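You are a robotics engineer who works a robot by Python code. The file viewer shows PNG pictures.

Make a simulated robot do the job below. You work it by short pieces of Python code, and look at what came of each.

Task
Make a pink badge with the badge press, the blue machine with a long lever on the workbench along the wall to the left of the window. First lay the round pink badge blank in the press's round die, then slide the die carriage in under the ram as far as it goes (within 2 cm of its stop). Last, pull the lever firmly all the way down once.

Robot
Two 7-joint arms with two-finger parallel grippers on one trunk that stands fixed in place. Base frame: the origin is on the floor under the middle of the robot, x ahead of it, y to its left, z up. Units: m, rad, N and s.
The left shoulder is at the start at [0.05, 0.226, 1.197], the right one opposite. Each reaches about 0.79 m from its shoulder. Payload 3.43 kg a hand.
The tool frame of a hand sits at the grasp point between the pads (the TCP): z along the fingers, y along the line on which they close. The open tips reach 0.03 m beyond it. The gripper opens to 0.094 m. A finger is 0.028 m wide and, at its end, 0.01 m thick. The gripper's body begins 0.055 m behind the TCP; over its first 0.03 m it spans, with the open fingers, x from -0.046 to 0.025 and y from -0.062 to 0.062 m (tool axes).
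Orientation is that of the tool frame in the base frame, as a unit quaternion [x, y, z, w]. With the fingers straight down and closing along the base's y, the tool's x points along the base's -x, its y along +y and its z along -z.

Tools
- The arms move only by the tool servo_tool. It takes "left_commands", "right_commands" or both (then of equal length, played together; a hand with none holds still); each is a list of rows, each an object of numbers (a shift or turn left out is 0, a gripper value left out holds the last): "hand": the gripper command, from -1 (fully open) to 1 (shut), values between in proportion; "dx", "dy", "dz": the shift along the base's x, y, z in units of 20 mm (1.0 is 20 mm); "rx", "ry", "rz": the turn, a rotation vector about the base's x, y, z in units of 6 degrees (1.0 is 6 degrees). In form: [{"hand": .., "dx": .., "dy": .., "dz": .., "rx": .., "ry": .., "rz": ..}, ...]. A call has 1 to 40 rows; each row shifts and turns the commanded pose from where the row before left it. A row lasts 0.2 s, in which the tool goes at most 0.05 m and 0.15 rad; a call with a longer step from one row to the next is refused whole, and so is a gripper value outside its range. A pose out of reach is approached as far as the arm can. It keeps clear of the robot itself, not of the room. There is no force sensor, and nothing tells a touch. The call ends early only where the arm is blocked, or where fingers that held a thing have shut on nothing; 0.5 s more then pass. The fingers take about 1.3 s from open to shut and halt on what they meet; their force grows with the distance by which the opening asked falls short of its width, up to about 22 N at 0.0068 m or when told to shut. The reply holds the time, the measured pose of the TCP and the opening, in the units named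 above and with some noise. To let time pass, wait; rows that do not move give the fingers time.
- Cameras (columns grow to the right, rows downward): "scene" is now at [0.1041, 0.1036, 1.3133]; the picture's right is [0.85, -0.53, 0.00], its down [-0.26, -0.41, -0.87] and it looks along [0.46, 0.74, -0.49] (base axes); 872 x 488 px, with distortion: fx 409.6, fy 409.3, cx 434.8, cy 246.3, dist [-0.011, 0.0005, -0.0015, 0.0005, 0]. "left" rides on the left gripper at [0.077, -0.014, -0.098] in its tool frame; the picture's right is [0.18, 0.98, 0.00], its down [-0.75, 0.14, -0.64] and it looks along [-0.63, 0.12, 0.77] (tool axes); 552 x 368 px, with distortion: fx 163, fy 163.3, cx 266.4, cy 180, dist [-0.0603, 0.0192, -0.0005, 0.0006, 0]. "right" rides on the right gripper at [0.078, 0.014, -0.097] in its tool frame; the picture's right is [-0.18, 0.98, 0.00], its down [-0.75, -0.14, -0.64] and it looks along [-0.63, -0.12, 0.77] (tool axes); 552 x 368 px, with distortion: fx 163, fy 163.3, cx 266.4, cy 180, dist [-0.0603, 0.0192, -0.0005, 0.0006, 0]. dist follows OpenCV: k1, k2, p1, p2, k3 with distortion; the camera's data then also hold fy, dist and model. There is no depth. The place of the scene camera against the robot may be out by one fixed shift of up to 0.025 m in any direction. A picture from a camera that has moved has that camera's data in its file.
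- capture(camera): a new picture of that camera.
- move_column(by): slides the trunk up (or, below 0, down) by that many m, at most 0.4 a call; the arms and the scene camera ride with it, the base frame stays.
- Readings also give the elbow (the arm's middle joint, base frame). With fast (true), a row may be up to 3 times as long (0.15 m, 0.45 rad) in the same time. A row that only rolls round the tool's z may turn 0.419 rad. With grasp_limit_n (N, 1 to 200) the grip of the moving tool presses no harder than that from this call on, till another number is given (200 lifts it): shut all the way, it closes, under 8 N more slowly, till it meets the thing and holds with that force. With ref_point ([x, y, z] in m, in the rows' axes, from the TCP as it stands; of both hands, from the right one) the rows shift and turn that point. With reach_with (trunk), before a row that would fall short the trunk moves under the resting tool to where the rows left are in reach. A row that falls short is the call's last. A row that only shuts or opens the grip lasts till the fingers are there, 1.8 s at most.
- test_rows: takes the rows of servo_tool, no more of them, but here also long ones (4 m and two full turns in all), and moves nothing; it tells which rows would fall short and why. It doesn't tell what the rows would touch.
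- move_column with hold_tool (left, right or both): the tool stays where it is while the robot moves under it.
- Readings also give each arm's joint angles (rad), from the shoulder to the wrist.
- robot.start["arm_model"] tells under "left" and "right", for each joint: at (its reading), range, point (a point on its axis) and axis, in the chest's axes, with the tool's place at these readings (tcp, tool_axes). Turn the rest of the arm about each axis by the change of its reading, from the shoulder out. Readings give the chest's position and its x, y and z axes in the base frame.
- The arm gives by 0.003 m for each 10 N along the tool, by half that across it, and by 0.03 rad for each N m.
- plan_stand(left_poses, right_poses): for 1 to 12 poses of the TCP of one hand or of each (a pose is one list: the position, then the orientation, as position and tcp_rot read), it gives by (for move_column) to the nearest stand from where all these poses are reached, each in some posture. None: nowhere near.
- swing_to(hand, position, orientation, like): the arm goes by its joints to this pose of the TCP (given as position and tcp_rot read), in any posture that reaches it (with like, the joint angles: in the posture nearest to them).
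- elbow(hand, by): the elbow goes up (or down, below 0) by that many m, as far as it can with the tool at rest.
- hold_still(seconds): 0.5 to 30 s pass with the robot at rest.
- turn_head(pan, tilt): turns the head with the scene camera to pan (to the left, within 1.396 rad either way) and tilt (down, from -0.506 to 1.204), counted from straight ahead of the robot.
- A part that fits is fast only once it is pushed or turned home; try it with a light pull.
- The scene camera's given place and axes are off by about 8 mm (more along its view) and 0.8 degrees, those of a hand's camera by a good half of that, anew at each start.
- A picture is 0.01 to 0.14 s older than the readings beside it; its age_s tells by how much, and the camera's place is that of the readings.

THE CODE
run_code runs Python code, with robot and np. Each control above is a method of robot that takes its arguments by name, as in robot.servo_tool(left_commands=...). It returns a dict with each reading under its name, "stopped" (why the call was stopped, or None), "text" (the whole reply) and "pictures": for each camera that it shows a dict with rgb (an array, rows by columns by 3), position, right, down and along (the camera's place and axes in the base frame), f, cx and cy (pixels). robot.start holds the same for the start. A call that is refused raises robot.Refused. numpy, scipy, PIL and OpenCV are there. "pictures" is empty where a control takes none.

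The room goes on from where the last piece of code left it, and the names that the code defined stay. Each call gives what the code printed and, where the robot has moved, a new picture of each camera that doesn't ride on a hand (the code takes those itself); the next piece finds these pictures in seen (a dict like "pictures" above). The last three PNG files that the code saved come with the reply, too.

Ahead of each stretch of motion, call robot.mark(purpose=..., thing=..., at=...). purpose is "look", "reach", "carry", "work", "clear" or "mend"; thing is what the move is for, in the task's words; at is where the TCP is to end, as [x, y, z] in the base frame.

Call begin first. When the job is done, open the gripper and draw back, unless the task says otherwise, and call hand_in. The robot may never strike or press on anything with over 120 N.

Request:
begin()

```text
The code runs in /workdir/runs/start0.
time_s: 0.0
left_position: [0.3512, 0.4403, 1.2312]
left_tcp_rot: [0.0, 1.0, 0.0, 0.001]
left_finger_gap: 0.0939
left_joint angles: [0.042, 2.182, 0.157, 1.663, 2.203, -1.688, 0.168]
left_elbow: [0.0625, 0.4707, 1.3725]
right_position: [0.3451, 0.0257, 1.2903]
right_tcp_rot: [0.0, 1.0, 0.0, 0.0]
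right_finger_gap: 0.094
right_joint angles: [2.145, 0.12, -1.318, 1.415, 2.122, -1.932, 1.473]
right_elbow: [0.3004, -0.2444, 1.3672]
trunk travel left (down, up): [-0.225, 0.042]
chest position: [0.0001, -0.0002, 1.1976]
chest axes: [[1.0, 0.0, 0.0], [0.0, 1.0, 0.0], [0.0, 0.0, 1.0]]
head pan, tilt: [1.018, 0.506]
at 0 s; pictures: scene
```

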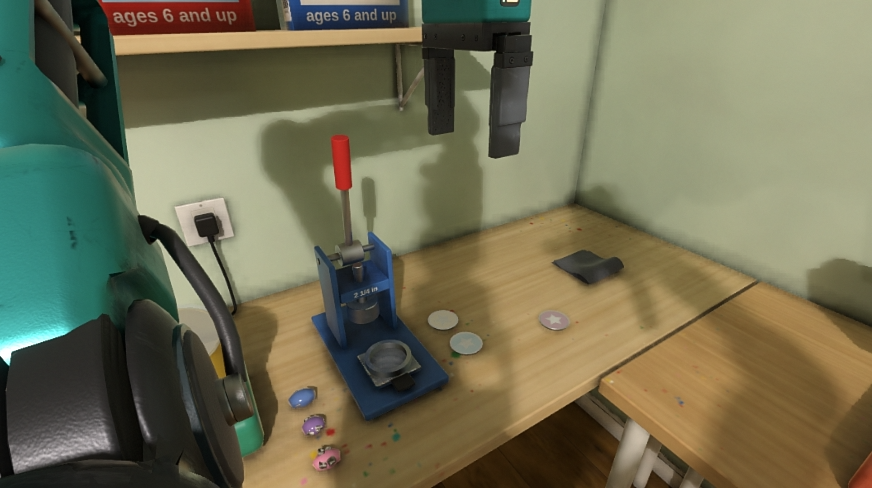

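```python
from PIL import Image
import cv2
print(robot.start.keys())
print(robot.start['arm_model'])
P0={}
for c in ['scene','left','right']:
    r=robot.capture(camera=c)
    p=r['pictures'][c]; P0[c]=p
    print(c,{k:v for k,v in p.items() if k!='rgb'})
def save(p,name,box=None,s=1):
    im=Image.fromarray(p['rgb'])
    if box: im=im.crop(box)
    im=im.resize((int(im.width*s),int(im.height*s)),Image.BICUBIC); im.save(name)
save(P0['scene'],'a.png',(270,120,640,488),3.5)
save(P0['left'],'b.png',None,2)
save(P0['right'],'c.png',None,2)
```

```text
dict_keys(['stopped', 'text', 'time_s', 'left_position', 'left_tcp_rot', 'left_finger_gap', 'left_joint angles', 'left_elbow', 'right_position', 'right_tcp_rot', 'right_finger_gap', 'right_joint angles', 'right_elbow', 'trunk travel left (down, up)', 'chest position', 'chest axes', 'head pan, tilt', 'pictures', 'arm_model'])
{'left': {'at': [0.04276, 2.18236, 0.15743, 1.66347, 2.20295, -1.68686, 0.16842], 'range': [[-1.15192, 2.96706], [-0.40143, 2.56563], [-2.56563, 2.56563], [0.03491, 2.51327], [-2.86234, 2.86234], [-2.00713, 2.00713], [-3.00197, 3.00197]], 'point': [[0.05, 0.1612, 0.0], [0.05, 0.2256, 0.0], [0.0478, 0.3002, 0.0523], [0.0622, 0.4726, 0.1777], [0.1556, 0.4731, 0.2004], [0.3514, 0.4401, 0.2237], [0.3515, 0.4401, 0.1687]], 'axis': [[0.0, -1.0, 0.0], [0.9991, 0.0, 0.0427], [0.0245, -0.8188, -0.5736], [0.1911, 0.567, -0.8012], [-0.9793, 0.1653, -0.1166], [-0.1664, -0.9861, -0.0001], [-0.0008, 0.0, 1.0]], 'slides': [False, False, False, False, False, False, False], 'tcp': [0.3516, 0.4401, 0.0337], 'tool_axes': [[-1.0, -0.0012, -0.0008], [-0.0012, 1.0, 0.0], [0.0008, 0.0, -1.0]]}, 'right': {'at': [2.14518, 0.12008, -1.31755, 1.41494, 2.12249, -1.93225, 1.47358], 'range': [[-1.15192, 2.96706], [-0.40143, 2.56563],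 [-2.56563, 2.56563], [0.03491, 2.51327], [-2.86234, 2.86234], [-2.00713, 2.00713], [-3.00197, 3.00197]], 'point': [[0.05, -0.1612, 0.0], [0.05, -0.2256, 0.0], [0.126, -0.2365, 0.0492], [0.3024, -0.2428, 0.1693], [0.3276, -0.1605, 0.2124], [0.3458, 0.0256, 0.2832], [0.3458, 0.0256, 0.2282]], 'axis': [[0.0, -1.0, 0.0], [0.5433, 0.0, -0.8395], [0.8335, -0.1198, 0.5394], [-0.5512, -0.2488, 0.7964], [0.091, 0.9309, 0.3537], [0.9952, -0.0974, 0.0002], [0.0002, 0.0002, -1.0]], 'slides': [False, False, False, False, False, False, False], 'tcp': [0.3458, 0.0256, 0.0932], 'tool_axes': [[-1.0, 0.0003, -0.0002], [0.0003, 1.0, 0.0002], [0.0002, 0.0002, -1.0]]}}
scene {'position': array([0.1041, 0.1036, 1.3133]), 'right': array([ 0.8505, -0.5259,  0.    ]), 'down': array([-0.2553, -0.4129, -0.8743]), 'along': array([ 0.4598,  0.7436, -0.4855]), 'f': 409.6, 'cx': 434.8, 'cy': 246.3, 'fy': 409.3, 'dist': array([-0.011 ,  0.0005, -0.0015,  0.0005,  0.    ]), 'model': 'radial', 'age_s': 0.042}
left {'position': array([0.2758, 0.426 , 1.331 ]), 'right': array([-1.854e-01,  9.827e-01,  1.000e-04]), 'down': array([0.7534, 0.1421, 0.642 ]), 'along': array([ 0.6308,  0.1192, -0.7667]), 'f': 163.0, 'cx': 266.4, 'cy': 180.0, 'fy': 163.3, 'dist': array([-0.0603,  0.0192, -0.0005,  0.0006,  0.    ]), 'model': 'radial', 'age_s': 0.041}
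right {'position': array([0.2669, 0.0379, 1.3879]), 'right': array([0.184 , 0.983 , 0.0013]), 'down': array([ 0.7536, -0.1419,  0.6419]), 'along': array([ 0.6311, -0.1171, -0.7669]), 'f': 163.0, 'cx': 266.4, 'cy': 180.0, 'fy': 163.3, 'dist': array([-0.0603,  0.0192, -0.0005,  0.0006,  0.    ]), 'model': 'radial', 'age_s': 0.043}
at 0 s; pictures: a.png, b.png, c.png
```

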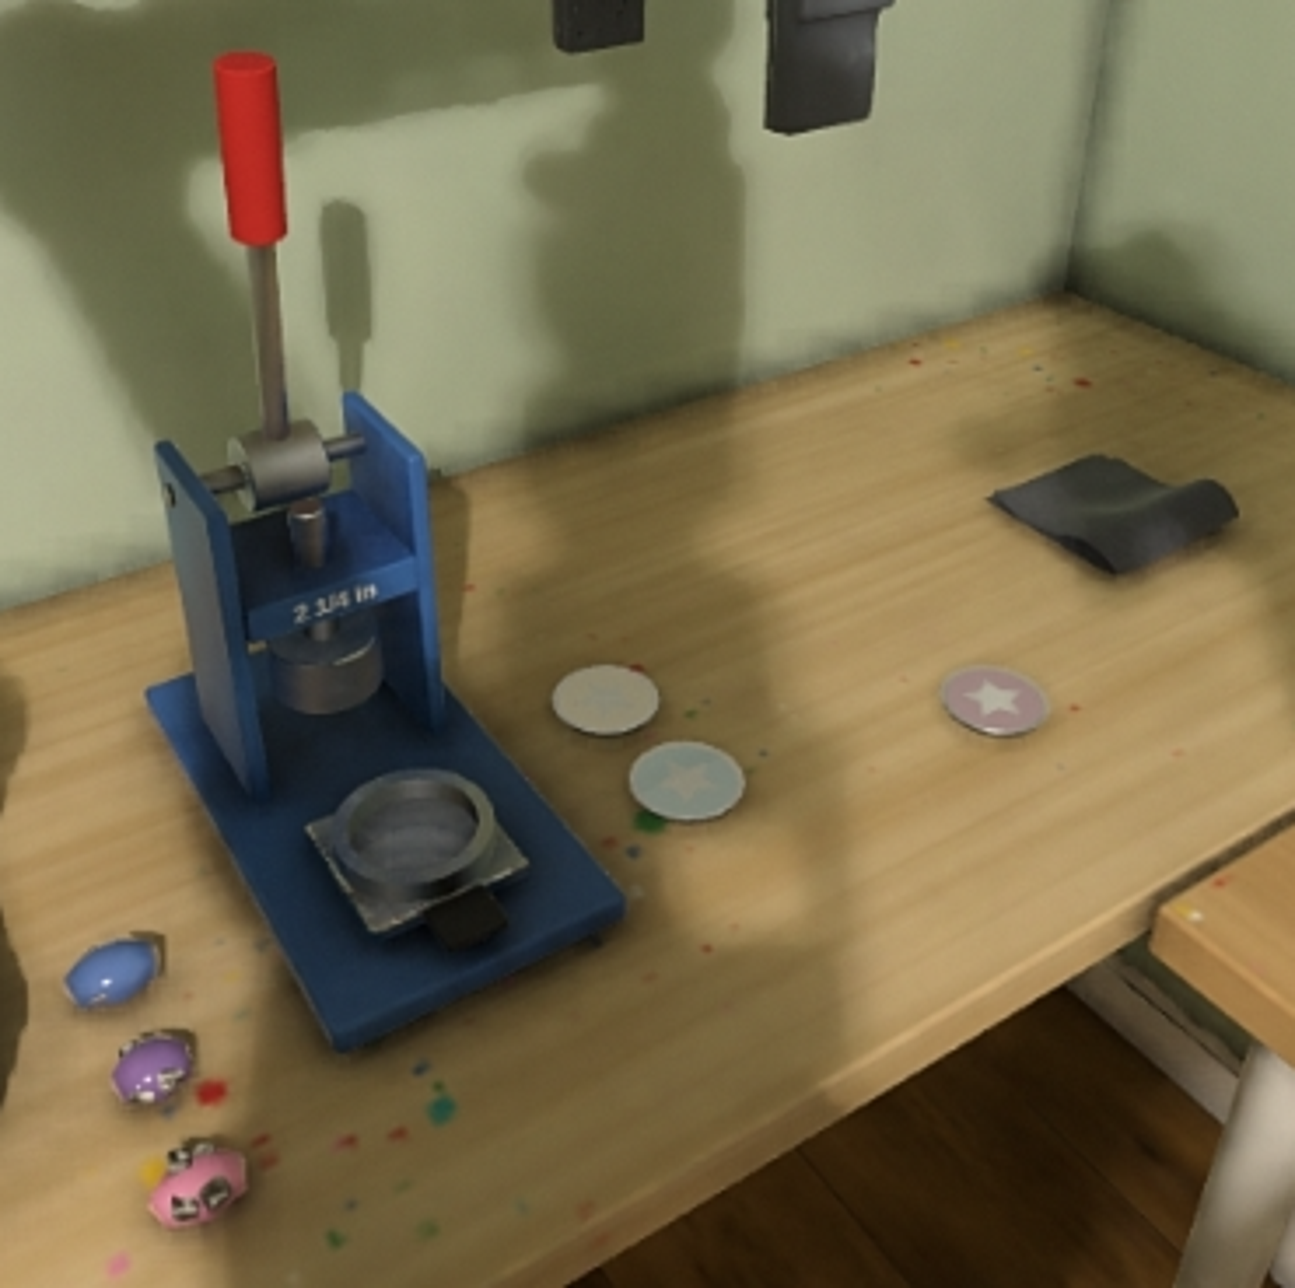

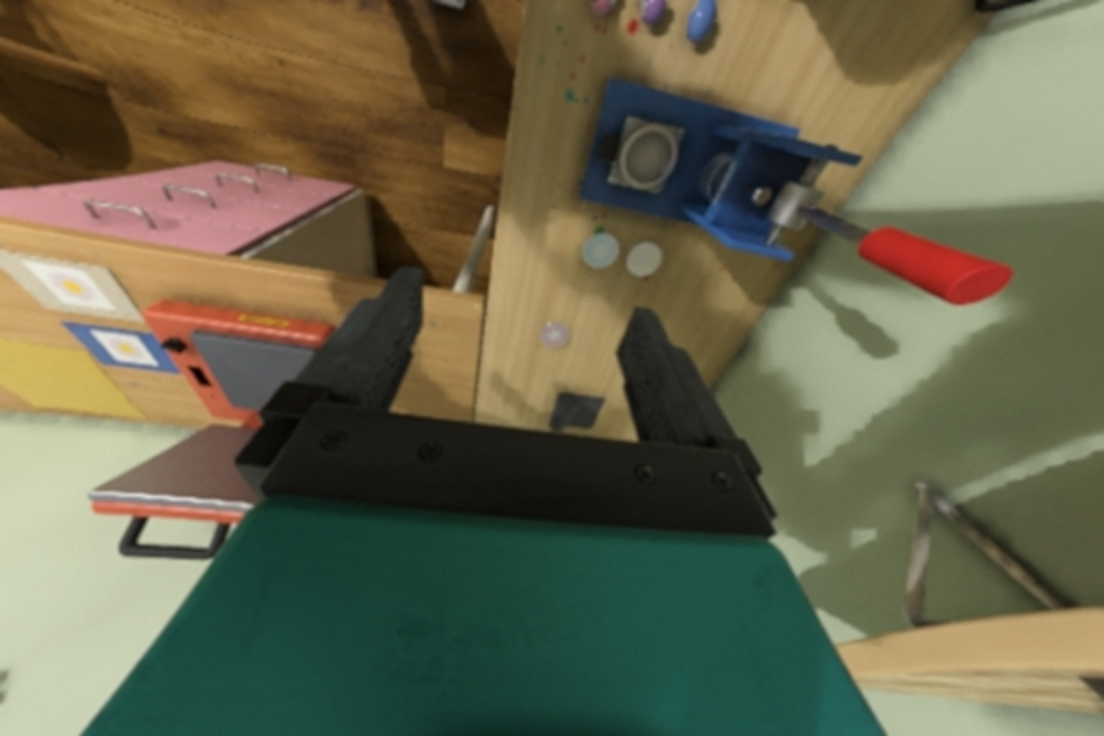

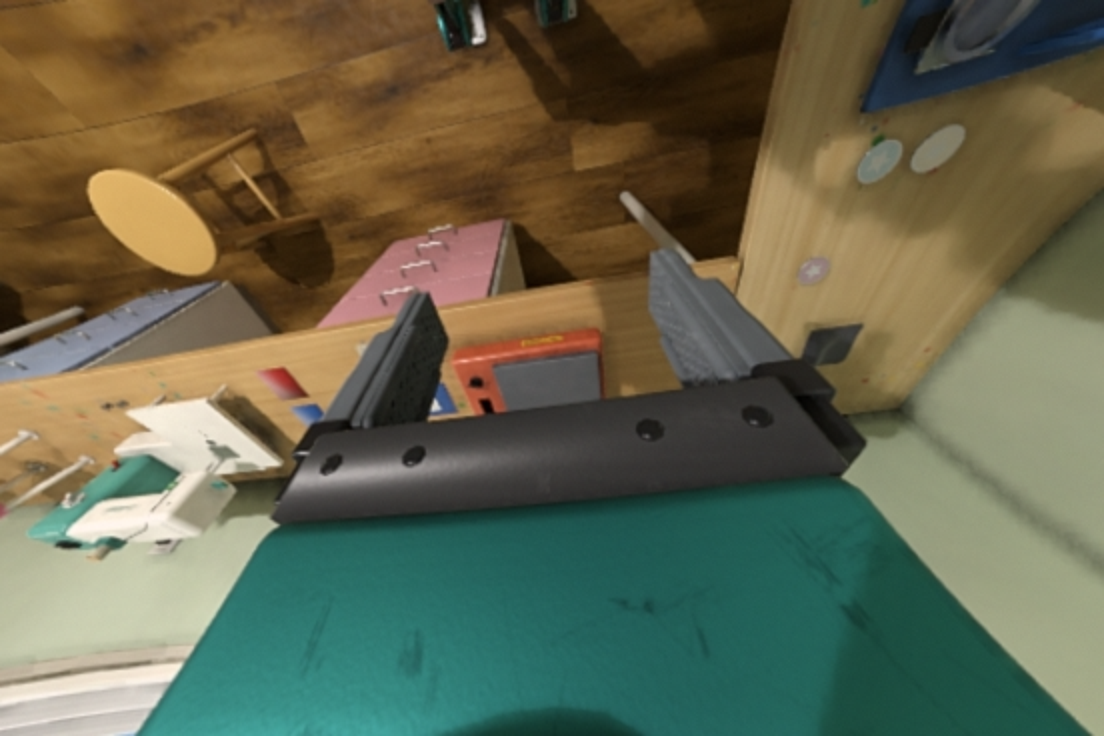

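```python
from scipy.spatial.transform import Rotation as R
def K(p): return np.array([[p['f'],0,p['cx']],[0,p.get('fy',p['f']),p['cy']],[0,0,1.]])
def Rc(p): return np.array([p['right'],p['down'],p['along']]).T
def ray(p,uv):
    n=cv2.undistortPoints(np.array([[uv]],float),K(p),np.array(p['dist']))[0,0]
    d=Rc(p)@np.array([n[0],n[1],1]); return np.array(p['position']),d/np.linalg.norm(d)
def proj(p,X):
    X=np.atleast_2d(X); c=(X-p['position'])@Rc(p)
    return cv2.projectPoints(c,np.zeros(3),np.zeros(3),K(p),np.array(p['dist']))[0][:,0]
def tri(obs):
    A=np.zeros((3,3));b=np.zeros(3)
    for p,uv in obs:
        o,d=ray(p,uv);M=np.eye(3)-np.outer(d,d);A+=M;b+=M@o
    X=np.linalg.solve(A,b)
    return X,[np.round(proj(p,X)[0]-uv,1) for p,uv in obs]
def onz(p,uv,z):
    o,d=ray(p,uv);return o+d*(z-o[2])/d[2]
def grid(p,name,box,s,step=10,pts=None):
    im=Image.fromarray(p['rgb']).crop(box);im=im.resize((int(im.width*s),int(im.height*s)),Image.BICUBIC)
    a=np.array(im).copy()
    for x in range((box[0]//step+1)*step,box[2],step):
        X=int((x+.5-box[0])*s);cv2.line(a,(X,0),(X,8),(255,255,0),1);cv2.putText(a,str(x),(X-12,20),0,.4,(255,255,0),1)
        for y in range((box[1]//step+1)*step,box[3],step):
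            Y=int((y+.5-box[1])*s);cv2.circle(a,(X,Y),1,(255,255,0),-1)
    for y in range((box[1]//step+1)*step,box[3],step):
        Y=int((y+.5-box[1])*s);cv2.line(a,(0,Y),(8,Y),(255,255,0),1);cv2.putText(a,str(y),(10,Y+4),0,.4,(255,255,0),1)
    if pts is not None:
        for u,v in pts: cv2.circle(a,(int((u+.5-box[0])*s),int((v+.5-box[1])*s)),2,(255,0,255),-1)
    Image.fromarray(a).save(name)
grid(P0['scene'],'a.png',(300,220,480,430),6)
grid(P0['left'],'b.png',(260,20,520,190),5)
grid(P0['right'],'c.png',(380,0,552,150),7)
```

```text
at 0 s; pictures: a.png, b.png, c.png
```

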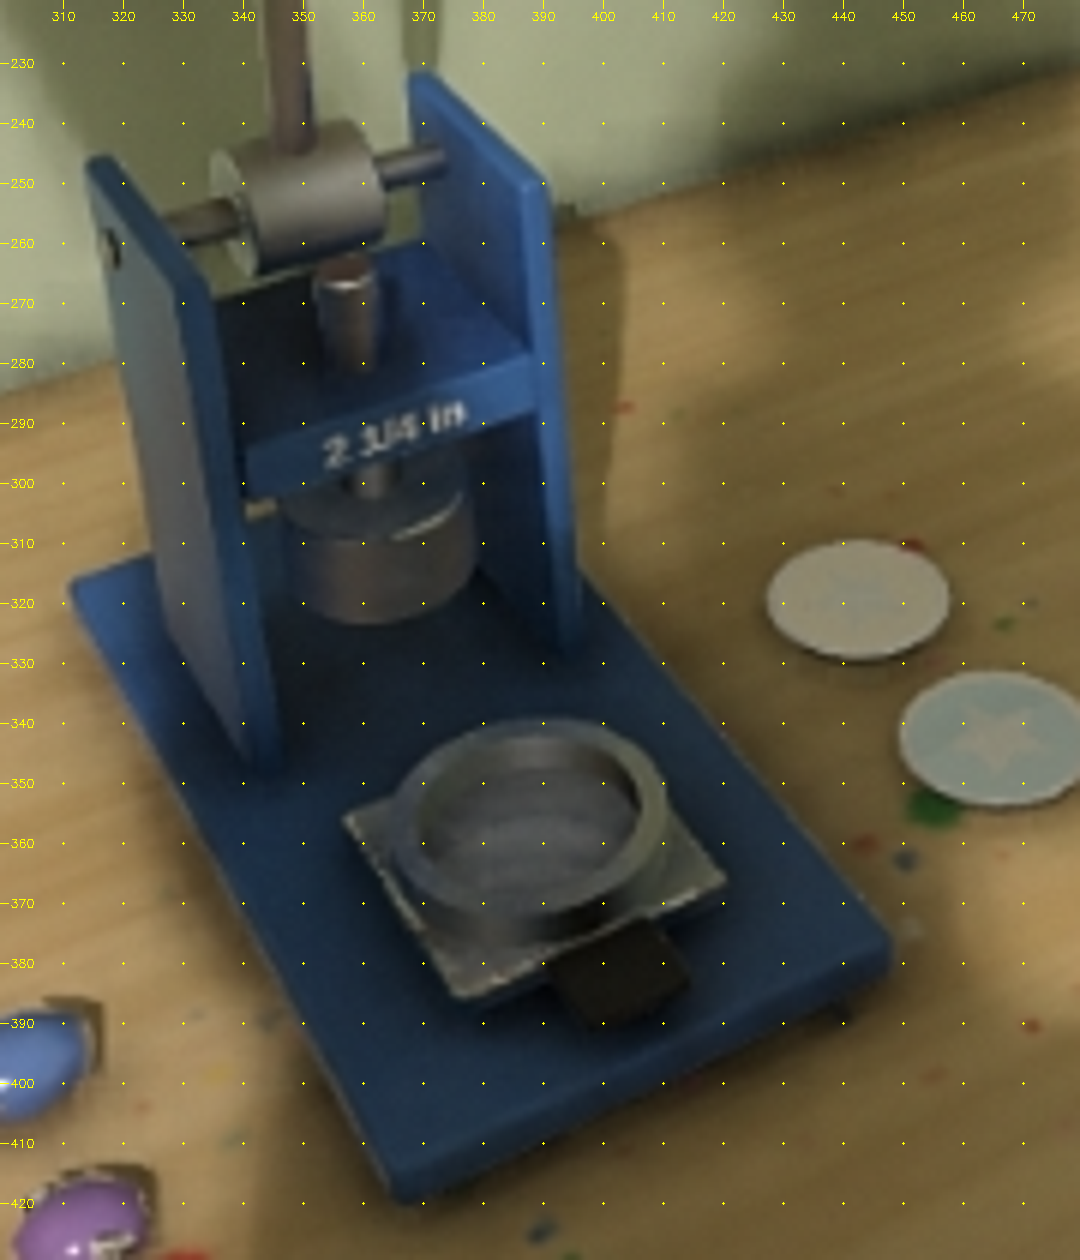

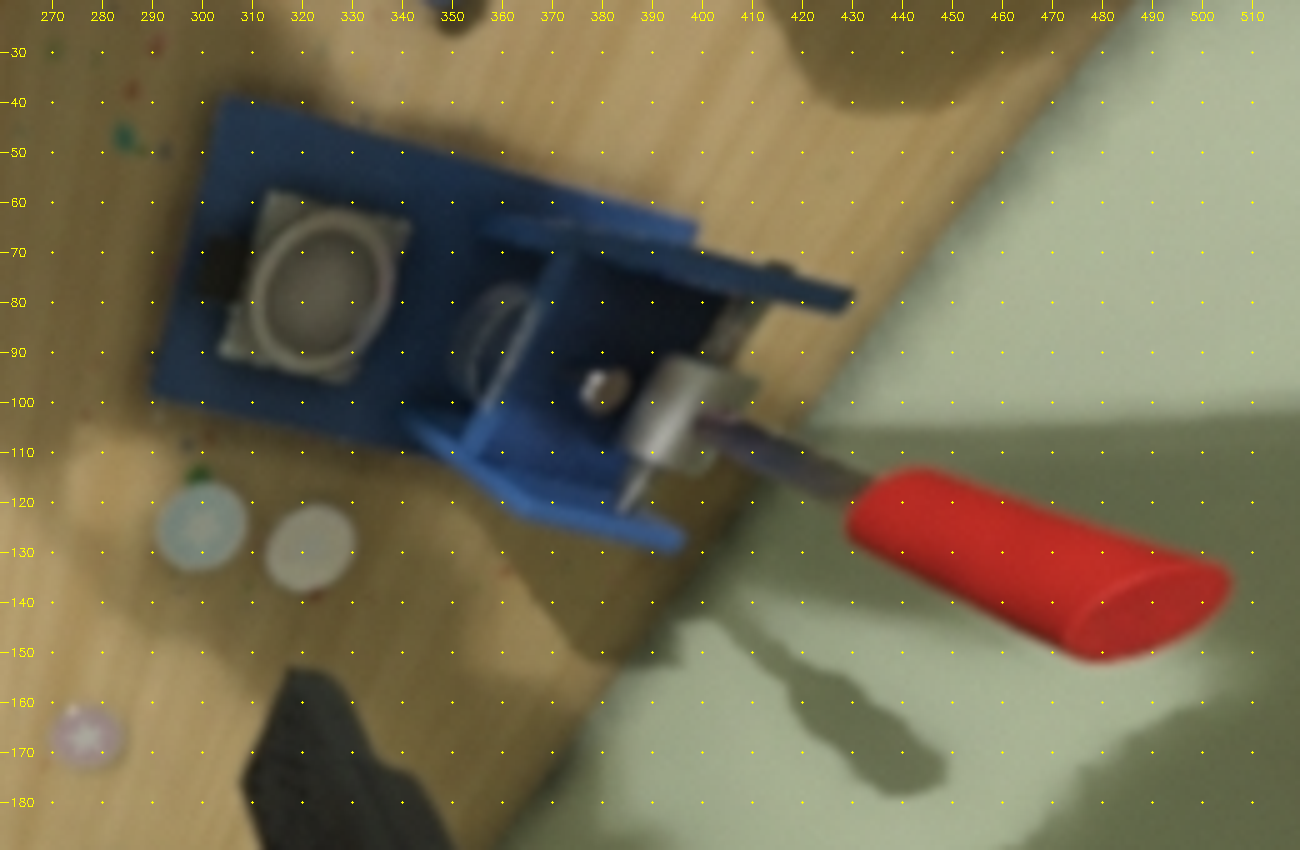

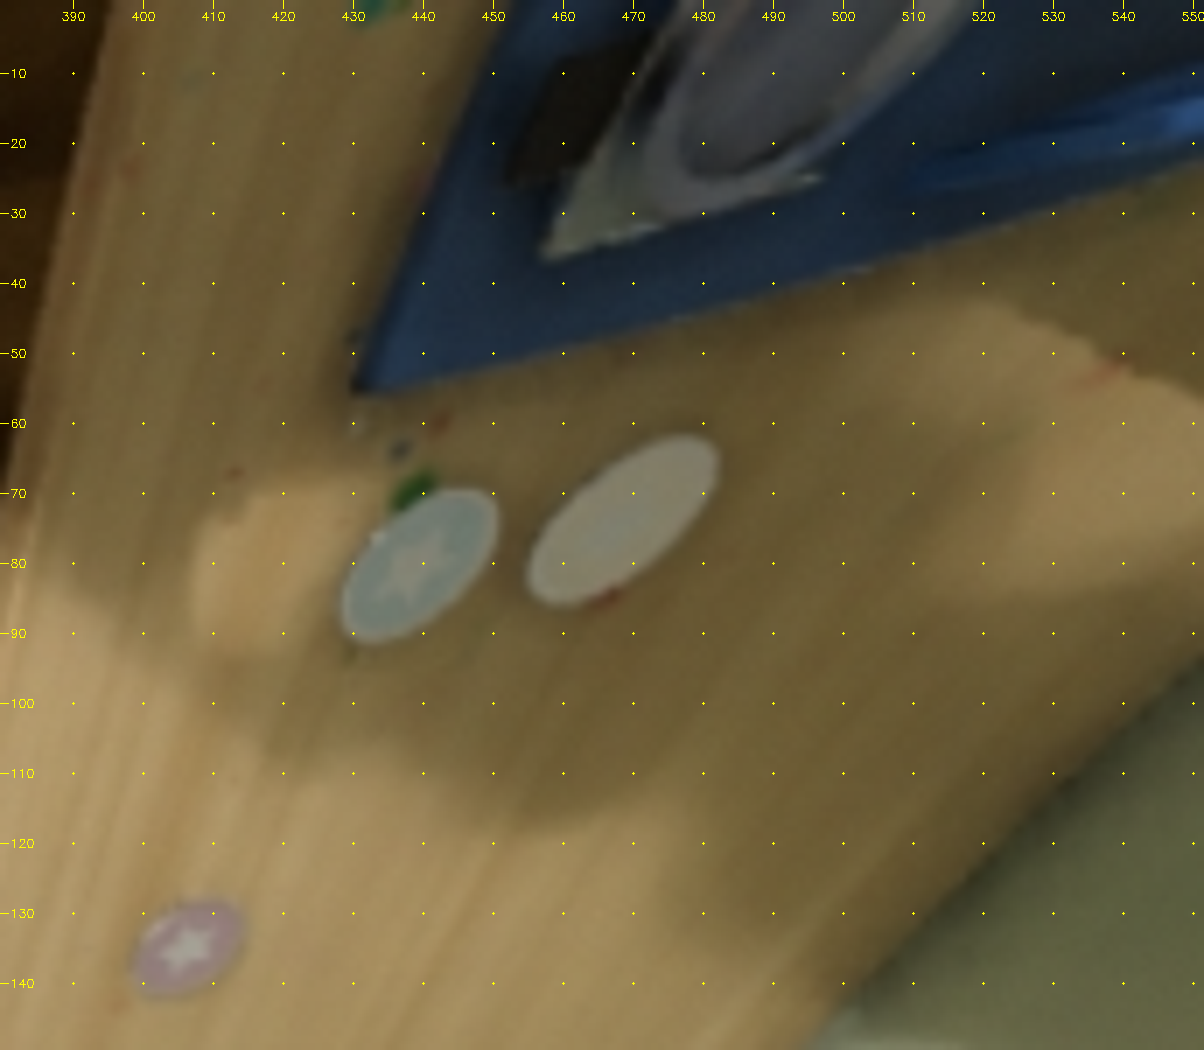

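```python
S,L,Rr=P0['scene'],P0['left'],P0['right']
F={
'pink':[(553.7,319.7),(276.8,166.8),(406.3,135)],
'blue':[(465.9,342.5),(300,124.8),(439.4,80.3)],
'white':[(442.6,319.3),(321.6,129.1),(468.6,73.9)],
'baseFR':[(447.5,375.5),(290,98.5),(432.5,55.5)],
'baseFL':[(366,414.5),(304.5,38.5),None],
'baseBL':[(311,317),(399.5,64.5),None],
'carFR':[(420.5,366),(303.5,90),(457,36.5)],
'carFL':[(376.5,385.5),(313.7,57.5),None],
'carBL':[(356.7,356),(342,64.5),None],
'carBR':[None,(329,96),(497,25)],
'die':[(388,355.5),(324,78),None],
'green':[(455,354),(299.6,114.4),(438.7,69.7)],
'dot':[(450.5,362.8),(297,108.3),(436.7,63.7)],
'teal':[(395.6,436.3),(284.5,47),None],
'levtop':[(340,138),(489,142),None],
'hub':[(350,252.5),(395,102.5),None],
'ramtop':[(357.2,264.5),(381,97.5),None],
'sideLB':[(316,246),(429.5,79.5),None],
'sideRB':[(369.5,231.8),(395.5,128),None],
'sideRF':[(388.5,250),(364,120.5),None],
}
for k,v in F.items():
    o=[(p,uv) for p,uv in zip([S,L,Rr],v) if uv]
    X,e=tri(o);print(k,np.round(X,4),e, np.round(tri(o[1:])[0],4) if len(o)==3 else '')
grid(P0['scene'],'a.png',(520,295,590,345),14)
grid(P0['scene'],'b.png',(300,120,400,270),7)
```

```text
pink [0.6381 0.5336 0.7925] [array([-4.9, -2.8]), array([-0.8, -1.1]), array([-2. ,  1.9])] [0.6318 0.5355 0.8   ]
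blue [0.4547 0.5735 0.79  ] [array([-3.8, -3.2]), array([-0.5, -1.7]), array([-3.3,  3.1])] [0.4504 0.5734 0.7994]
white [0.4532 0.6507 0.7926] [array([-3.2, -3.1]), array([-0.3, -1.8]), array([-4.1,  3.5])] [0.4488 0.6484 0.8035]
baseFR [0.3796 0.5181 0.7939] [array([-3. , -2.8]), array([-0.2, -2. ]), array([-3.1,  3.5])] [0.3773 0.5184 0.8012]
baseFL [0.2377 0.5204 0.7798] [array([0.5, 0. ]), array([ 0.2, -0.3])] 
baseBL [0.238  0.8096 0.7724] [array([-0.1,  0. ]), array([-0.1,  0.1])] 
carFR [0.3463 0.5485 0.8079] [array([-2.3, -3.1]), array([ 0.2, -2.3]), array([-4.5,  4.3])] [0.3445 0.5474 0.8171]
carFL [0.2722 0.556  0.7899] [array([0.2, 0. ]), array([ 0.1, -0.1])] 
carBL [0.2717 0.6407 0.7854] [array([0.1, 0. ]), array([ 0., -0.])] 
carBR [0.3447 0.6248 0.8191] [array([ 0.7, -2.4]), array([-1.9,  3.7])] 
die [0.313  0.5986 0.8004] [array([-0.6,  0. ]), array([-0.3,  0.3])] 
green [0.4242 0.5636 0.7831] [array([-3.6, -2.7]), array([-0.4, -1.5]), array([-3. ,  3.1])] [0.4209 0.5641 0.7903]
dot [0.4064 0.55   0.7823] [array([-3.2, -2.9]), array([-0.2, -1.9]), array([-3.2,  3.3])] [0.4034 0.5501 0.7904]
teal [0.2646 0.4751 0.7612] [array([0.4, 0. ]), array([ 0.2, -0.2])] 
levtop [0.3107 0.7109 1.1545] [array([0.5, 0.3]), array([ 1.3, -0.3])] 
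hub [0.3137 0.7344 0.9409] [array([0.6, 0.1]), array([ 0.5, -0.3])] 
ramtop [0.3122 0.7001 0.9339] [array([0.2, 0.1]), array([ 0.2, -0.1])] 
sideLB [0.2603 0.7603 0.9579] [array([0.1, 0.1]), array([ 0.2, -0.1])] 
sideRB [0.3636 0.7596 0.9592] [array([-0.,  0.]), array([-0.,  0.])] 
sideRF [0.3615 0.6714 0.9625] [array([0.4, 0. ]), array([ 0.3, -0.2])]
at 0 s; pictures: a.png, b.png
```

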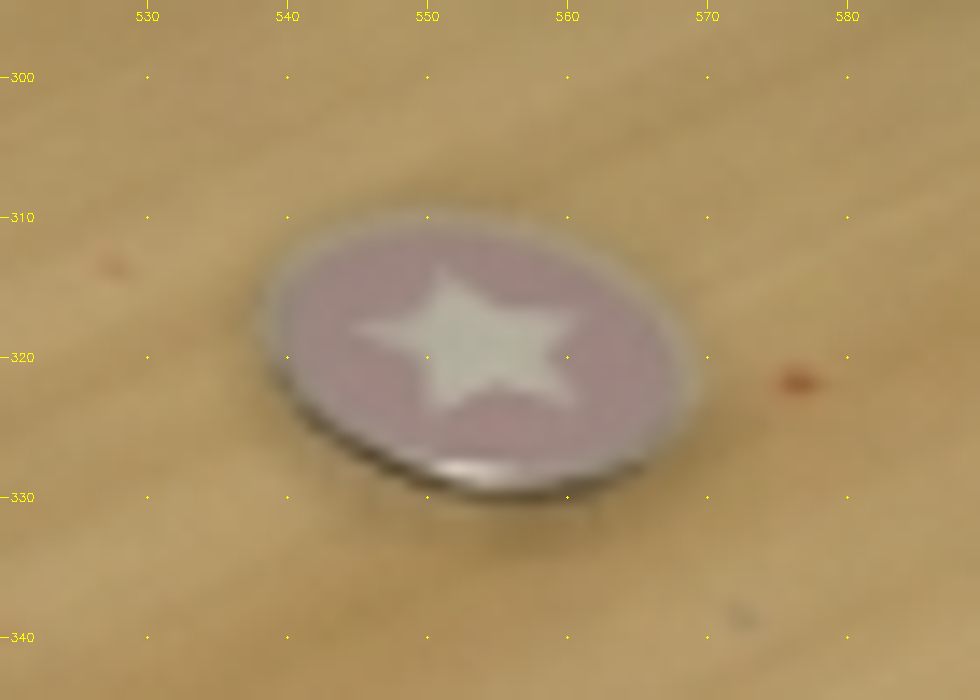

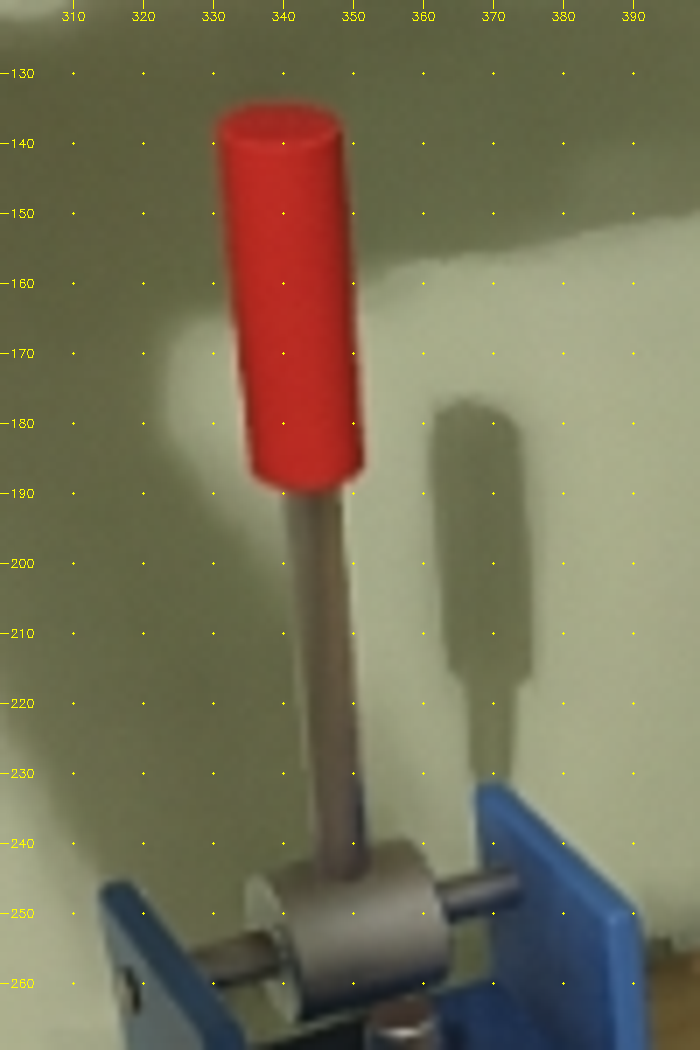

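```python
st=robot.start
def tips(pos,q,gap):
    Rm=R.from_quat(q).as_matrix()
    return np.array([np.array(pos)+Rm@np.array([x,s*(gap/2+t),0.03]) for s in(-1,1) for x in(-.014,.014) for t in(0,.01)])
T=tips(st['left_position'],st['left_tcp_rot'],0.094)
print(T,proj(S,T),proj(L,T))
grid(S,'a.png',(410,20,550,170),7,pts=proj(S,T))
grid(L,'b.png',(150,110,400,240),5,pts=proj(L,T))
T2=tips(st['right_position'],st['right_tcp_rot'],0.094)
grid(Rr,'c.png',(150,110,400,240),5,pts=proj(Rr,T2))
```

```text
[[0.36525997 0.3933     1.20122806]
 [0.36525997 0.3833     1.20122806]
 [0.33726003 0.3933     1.20117206]
 [0.33726003 0.3833     1.20117206]
 [0.36525997 0.4873     1.20122806]
 [0.36525997 0.4973     1.20122806]
 [0.33726003 0.4873     1.20117206]
 [0.33726003 0.4973     1.20117206]] [[508.09875556 153.55645217]
 [515.15252087 156.17418587]
 [484.73131969 158.21078612]
 [491.56298321 161.01278348]
 [452.92513601 133.09529099]
 [448.02682473 131.27998559]
 [431.62085694 136.43843712]
 [426.93339521 134.51775691]] [[214.54184555 158.06525173]
 [203.77537412 156.42854501]
 [214.21972566 129.9091818 ]
 [202.09242458 127.91193995]
 [309.81262909 172.81593058]
 [319.10654739 174.28151113]
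 [320.63743874 148.46691092]
 [330.87875621 150.35434431]]
at 0 s; pictures: a.png, b.png, c.png
```

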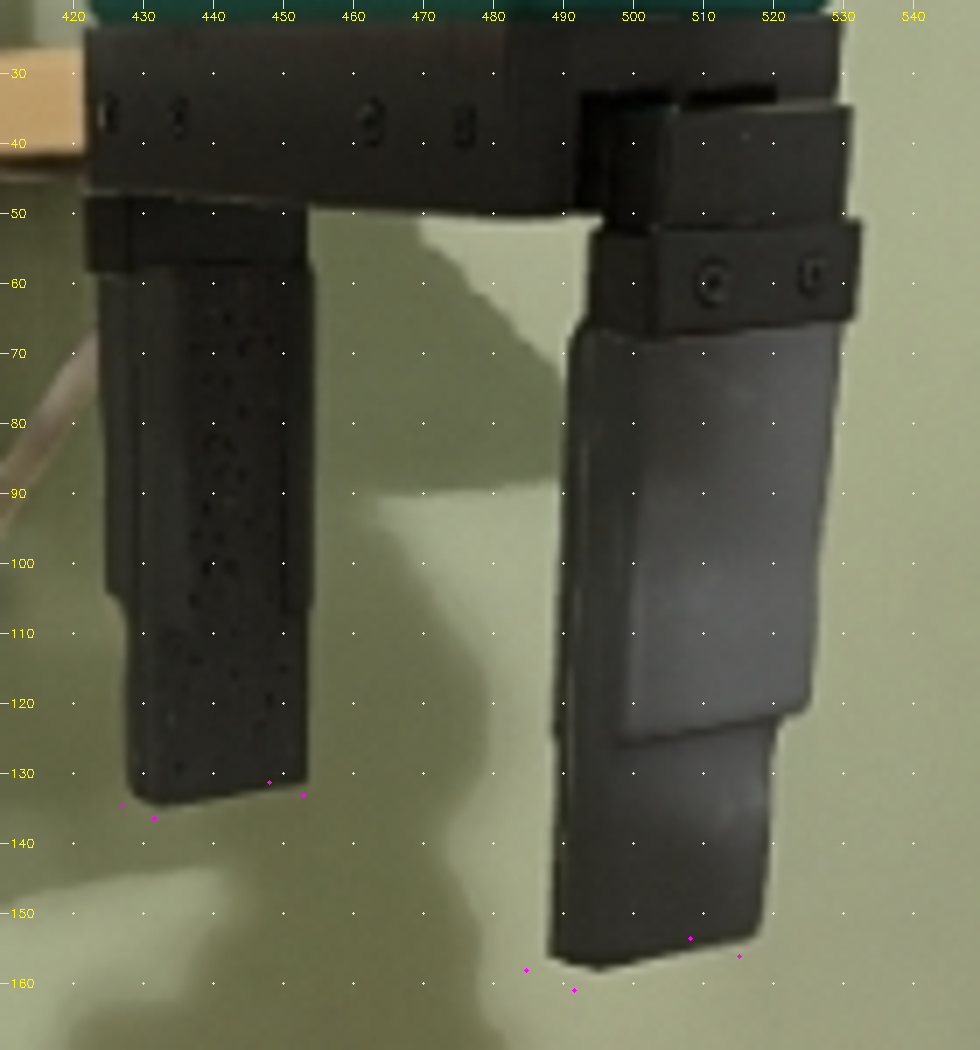

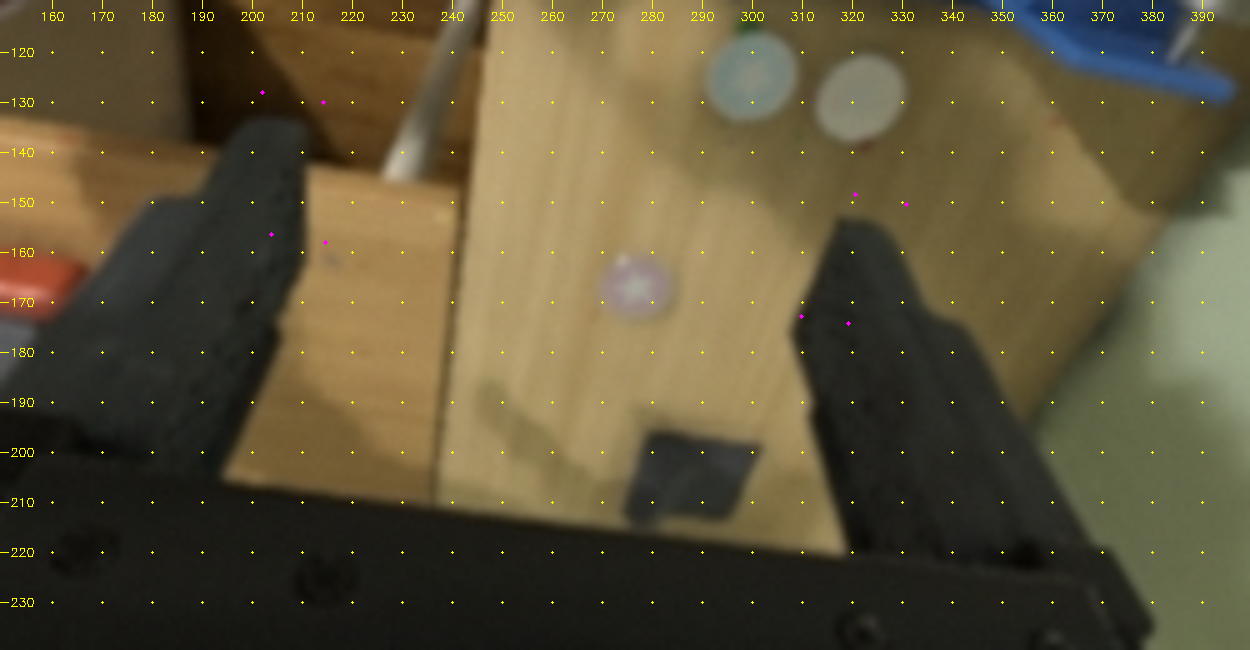

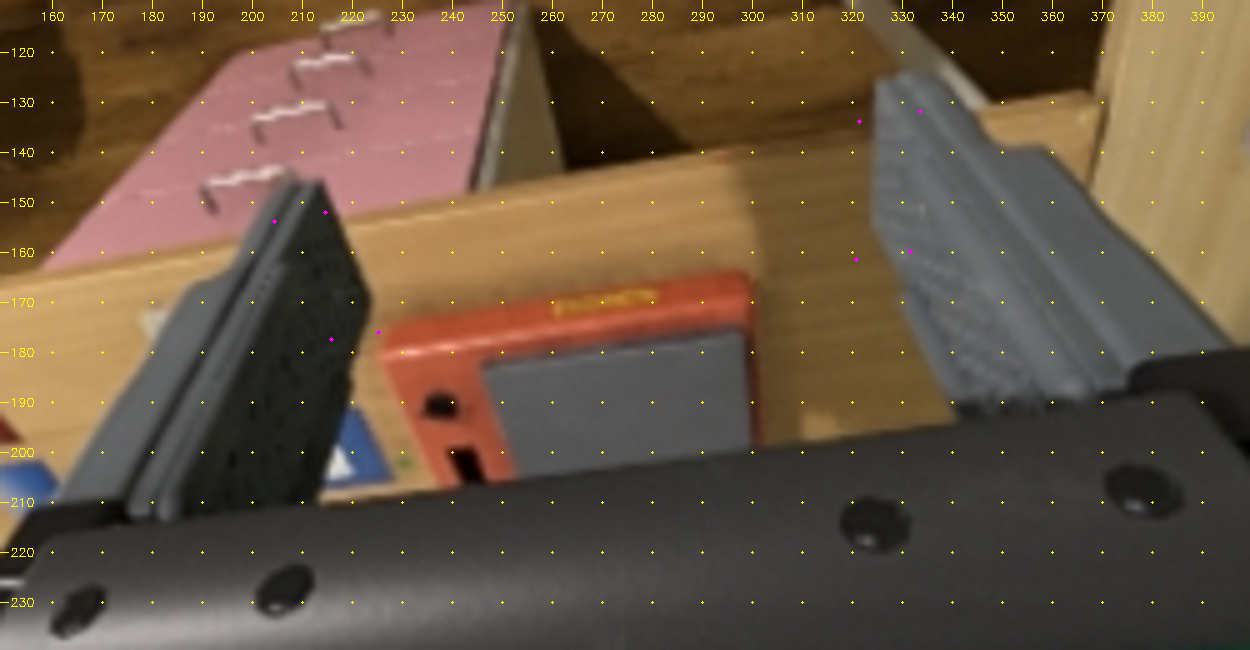

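```python
from scipy.optimize import least_squares
PICS={'S0':('scene',S),'L0':('left',L),'R0':('right',Rr)}
OBS={}
for k,v in F.items():
    OBS[k]={n:uv for n,uv in zip(['S0','L0','R0'],v) if uv}
OBS['pink']['S0']=(553.6,318.8)
KN=[('S0',T[1],(518,153)),('S0',T[2],(488,156)),('S0',T[3],(495,158.2)),('S0',T[4],(453.3,131.2)),('S0',T[6],(432.3,134.7)),('S0',T[7],(428,133)),
('L0',T[0],(211,162.5)),('L0',T[2],(210.7,134.5)),('L0',T[4],(307.8,176.3)),('L0',T[6],(317.5,153)),
('R0',T2[0],(224,169.7)),('R0',T2[2],(213.5,145.7)),('R0',T2[4],(324,154.5)),('R0',T2[6],(325,125.8))]
TABLE=['green','dot','teal']
SAMEZ=[['pink','blue','white'],['baseFR','baseFL','baseBL'],['carFR','carFL','carBL','carBR'],['sideLB','sideRB','sideRF'],TABLE]
CAL={c:np.zeros(6) for c in['scene','left','right']}
def cor(p,c):
    q=dict(p);M=Rc(p);U,_,V=np.linalg.svd(M);M=U@V
    q['position']=p['position']+M@c[:3];M2=M@R.from_rotvec(c[3:]).as_matrix()
    q['right'],q['down'],q['along']=M2.T;return q
def C(n): return cor(PICS[n][1],CAL[PICS[n][0]])
def BA(verbose=True):
    global PT
    names=[k for k in OBS if len(OBS[k])>=2]
    X0=np.array([tri([(C(n),uv) for n,uv in OBS[k].items()])[0] for k in names])
    cams=['scene','left','right']
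    sig=np.array([.010,.010,.012,.01,.01,.01]+[.003,.003,.004,.006,.006,.006]*2)
    def res(x,det=False):
        cal={c:x[6*i:6*i+6] for i,c in enumerate(cams)};X=dict(zip(names,x[18:].reshape(-1,3)))
        r=[x[:18]/sig];d={}
        for n,(c,p) in PICS.items():
            q=cor(p,cal[c]);ks=[k for k in names if n in OBS[k]]
            pts=[X[k] for k in ks]+[P for m,P,uv in KN if m==n];uv=[OBS[k][n] for k in ks]+[uv for m,P,uv in KN if m==n]
            if not pts: continue
            e=proj(q,np.array(pts))-np.array(uv);r.append(e.ravel()/.5);d[n]=dict(zip(ks+['kn%d'%i for i in range(99)],np.round(e,1).tolist()))
        for g in SAMEZ:
            z=np.array([X[k][2] for k in g if k in X]);r.append((z-z.mean())/.0007)
        return d if det else np.concatenate(r)
    s=least_squares(res,np.r_[np.concatenate([CAL[c] for c in cams]),X0.ravel()],x_scale=0.01,loss='soft_l1',f_scale=2)
    for i,c in enumerate(cams): CAL[c]=s.x[6*i:6*i+6]
    PT=dict(zip(names,s.x[18:].reshape(-1,3)))
    sd=np.sqrt(np.diag(np.linalg.inv(s.jac.T@s.jac)))
    if verbose:
        print('cost',s.cost,{c:np.round(CAL[c],4) for c in cams})
        for i,k in enumerate(names): print(k,np.round(PT[k],4),np.round(sd[18+3*i:21+3*i],4))
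        for n,d in res(s.x,True).items(): print(n,{k:v for k,v in d.items() if max(map(abs,v))>.8})
BA()
zp=PT['pink'][2]
for uv in [(538,317),(569.5,321),(551,309),(556,329.3)]: print(np.linalg.norm(onz(C('S0'),uv,zp)-PT['pink']))
zp=PT['die'][2]
for uv in [(369,357),(406.5,353),(388,343),(388,368.5),(364.5,357),(411,353)]: print(np.linalg.norm(onz(C('S0'),uv,zp)-PT['die']))
```

```text
cost 27.046185300372564 {'scene': array([ 0.0007,  0.0018,  0.0118,  0.0064, -0.0064,  0.009 ]), 'left': array([ 0.0026, -0.0038,  0.0005,  0.0007,  0.0006,  0.0035]), 'right': array([-0.0004,  0.0047,  0.0057, -0.0026, -0.0028,  0.0015])}
pink [0.6452 0.5405 0.7846] [0.0044 0.0034 0.0051]
blue [0.4582 0.579  0.7845] [0.0028 0.0035 0.0051]
white [0.4579 0.6592 0.7846] [0.0029 0.0042 0.0051]
baseFR [0.3823 0.5231 0.7901] [0.0022 0.0028 0.0047]
baseFL [0.2356 0.5228 0.7905] [0.0017 0.0028 0.0047]
baseBL [0.2358 0.7996 0.7902] [0.0021 0.0053 0.0048]
carFR [0.3494 0.5549 0.8022] [0.002  0.0029 0.0046]
carFL [0.269  0.5561 0.8022] [0.0017 0.0029 0.0046]
carBL [0.268  0.6358 0.802 ] [0.0018 0.0036 0.0046]
carBR [0.35   0.635  0.8023] [0.0022 0.0035 0.0046]
die [0.3089 0.5967 0.8132] [0.002  0.0036 0.0049]
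green [0.4286 0.5707 0.776 ] [0.0026 0.0032 0.0048]
dot [0.4101 0.5567 0.776 ] [0.0024 0.003  0.0048]
teal [0.2611 0.4768 0.7758] [0.0018 0.0024 0.0048]
levtop [0.3076 0.7034 1.1579] [0.0012 0.0038 0.0017]
hub [0.31   0.7279 0.9504] [0.0017 0.0047 0.0037]
ramtop [0.3085 0.695  0.9431] [0.0016 0.004  0.0036]
sideLB [0.2581 0.7517 0.9684] [0.0015 0.0044 0.0031]
sideRB [0.3583 0.7519 0.9685] [0.0019 0.0044 0.0031]
sideRF [0.3572 0.6687 0.9687] [0.0018 0.0035 0.0031]
S0 {'kn3': [1.0, -0.0]}
L0 {}
R0 {'kn0': [0.6, 1.0]}
0.02965850376746664
0.03125753373660696
0.032321103510546005
0.031761701763068376
0.031249799405600354
0.03209542036990592
0.03094927371184312
0.03000421466530119
0.038814427636502565
0.039654554646550245
at 0 s; pictures: none, as the robot has not moved
```

```python
R0=R.from_quat([0,1,0,0])
def ori(az,tilt,roll=0):
    return R.from_euler('z',az,degrees=True)*R.from_euler('y',-tilt,degrees=True)*R0*R.from_euler('z',roll,degrees=True)
def tcp_for(pt,rot,off): return np.array(pt)-rot.apply(off)
for t in [0,10,15,18,20,22,25,30,35]:
    r=ori(28,t);p=tcp_for([0.645,0.5405,0.779],r,[0.008,0,0.03])
    o=robot.plan_stand(left_poses=[list(p)+list(r.as_quat())]);print(t,np.round(p,3),o['text'])
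```

```text
0 [0.652 0.544 0.809] by: None
10 [0.647 0.542 0.81 ] by: None
15 [0.645 0.54  0.81 ] by: None
18 [0.644 0.54  0.81 ] by: None
20 [0.643 0.539 0.81 ] by: None
22 [0.642 0.539 0.81 ] by: None
25 [0.64  0.538 0.81 ] by: None
30 [0.638 0.537 0.809] by: None
35 [0.636 0.535 0.808] by: -0.2
at 0 s; pictures: scene
```

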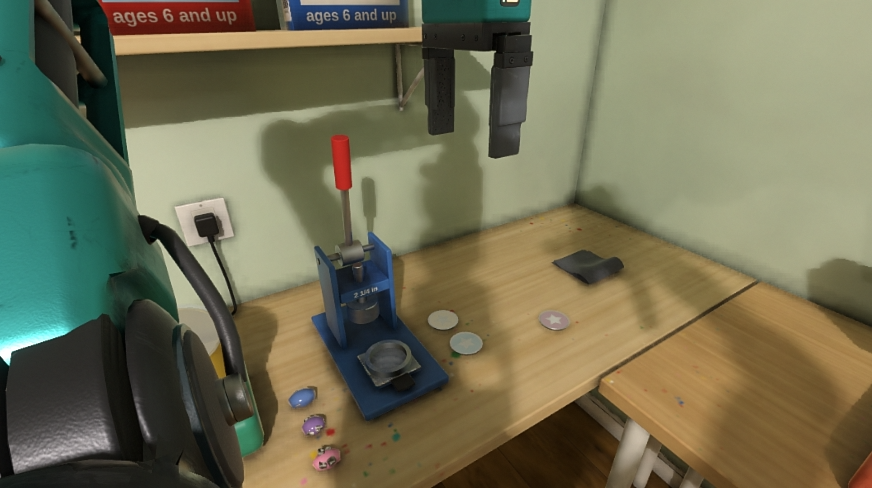

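```python
AM=robot.start['arm_model']['left']
at=np.array(AM['at']);AP=np.array(AM['point']);AX=np.array(AM['axis']);AX/=np.linalg.norm(AX,axis=1)[:,None];RG=np.array(AM['range'])
def fk(q,cz=1.1976):
    M=np.eye(3);t=np.zeros(3);pts=[]
    for i in range(7):
        pts.append(M@AP[i]+t)
        Ri=R.from_rotvec(AX[i]*(q[i]-at[i])).as_matrix()
        t=t+M@(AP[i]-Ri@AP[i]);M=M@Ri
    c=np.array([0,0,cz])
    return M@np.array(AM['tcp'])+t+c,R.from_matrix(M@np.array(AM['tool_axes']).T),np.array(pts)+c
def ik(p,r,q0,cz,w=.003):
    def f(q):
        a,b,_=fk(q,cz);return np.r_[a-p,.2*(b*r.inv()).as_rotvec(),w*(q-q0)]
    s=least_squares(f,np.clip(q0,RG[:,0]+.031,RG[:,1]-.031),bounds=(RG[:,0]+.03,RG[:,1]-.03))
    return s.x,np.linalg.norm(s.fun[:6])
q0=np.array(st['left_joint angles'])
for cz in [0.975,1.0]:
  for t in [15,20,25,28,30,35,40]:
    r=ori(28,t);p=tcp_for([0.645,0.5405,0.779],r,[0.008,0,0.03])
    q,e=ik(p,r,q0,cz);pts=fk(q,cz)[2];print(cz,t,np.round(q,2),round(e,4),np.round(pts[3],3),round(np.linalg.norm(pts[5]-pts[1]),3))
save(S,'a.png',(120,180,330,488),4)
print(onz(C('S0'),(262,445),.78),onz(C('S0'),(240,458),.78),onz(C('S0'),(600,385),.776),onz(C('S0'),(420,487),.776),onz(C('S0'),(577,205),.776),onz(C('S0'),(250,300),.776))
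print(tri([(C('S0'),(401,108)),(C('L0'),(462,244))]))
```

```text
0.975 15 [-1.12  2.54  0.19  0.74  2.64 -0.88  0.17] 0.0403 [0.285 0.396 1.067] 0.572
0.975 20 [-1.12  2.54  0.18  0.76  2.62 -0.82  0.19] 0.0279 [0.285 0.396 1.067] 0.57
0.975 25 [-1.12  2.54  0.18  0.79  2.6  -0.74  0.22] 0.016 [0.285 0.396 1.066] 0.567
0.975 28 [-1.12  2.54  0.18  0.81  2.57 -0.7   0.24] 0.0091 [0.285 0.396 1.066] 0.566
0.975 30 [-1.12  2.54  0.17  0.82  2.56 -0.66  0.26] 0.0046 [0.285 0.396 1.066] 0.564
0.975 35 [-1.11  2.45  0.32  0.92  2.21 -0.59  0.47] 0.0001 [0.271 0.414 1.065] 0.554
0.975 40 [-1.05  2.45  0.23  1.04  2.07 -0.45  0.65] 0.0001 [0.265 0.415 1.077] 0.538
1.0 15 [-1.12  2.54  0.14  0.81  2.67 -0.79  0.18] 0.046 [0.285 0.396 1.091] 0.565
1.0 20 [-1.12  2.54  0.14  0.84  2.65 -0.72  0.2 ] 0.0341 [0.285 0.396 1.091] 0.563
1.0 25 [-1.12  2.54  0.13  0.86  2.62 -0.65  0.24] 0.0228 [0.285 0.396 1.091] 0.56
1.0 28 [-1.12  2.54  0.13  0.88  2.59 -0.6   0.26] 0.0164 [0.285 0.397 1.091] 0.558
1.0 30 [-1.12  2.54  0.13  0.9   2.57 -0.56  0.29] 0.0123 [0.285 0.397 1.091] 0.556
1.0 35 [-1.12  2.54  0.12  0.94  2.49 -0.47  0.37] 0.0028 [0.285 0.397 1.091] 0.552
1.0 40 [-1.11  2.47  0.21  1.03  2.09 -0.39  0.67] 0.0001 [0.273 0.412 1.09 ] 0.54
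[0.09058706 0.56219472 0.78      ] [0.06015705 0.55738101 0.78      ] [0.59157379 0.38194166 0.776     ] [0.25349159 0.39254913 0.776     ] [1.15304218 0.92666223 0.776     ] [0.14226644 0.94949363 0.776     ]
(array([0.54238589, 0.96206204, 1.13906438]), [array([-0.3, -0. ]), array([-0.4,  0.1])])
at 0 s; pictures: a.png
```

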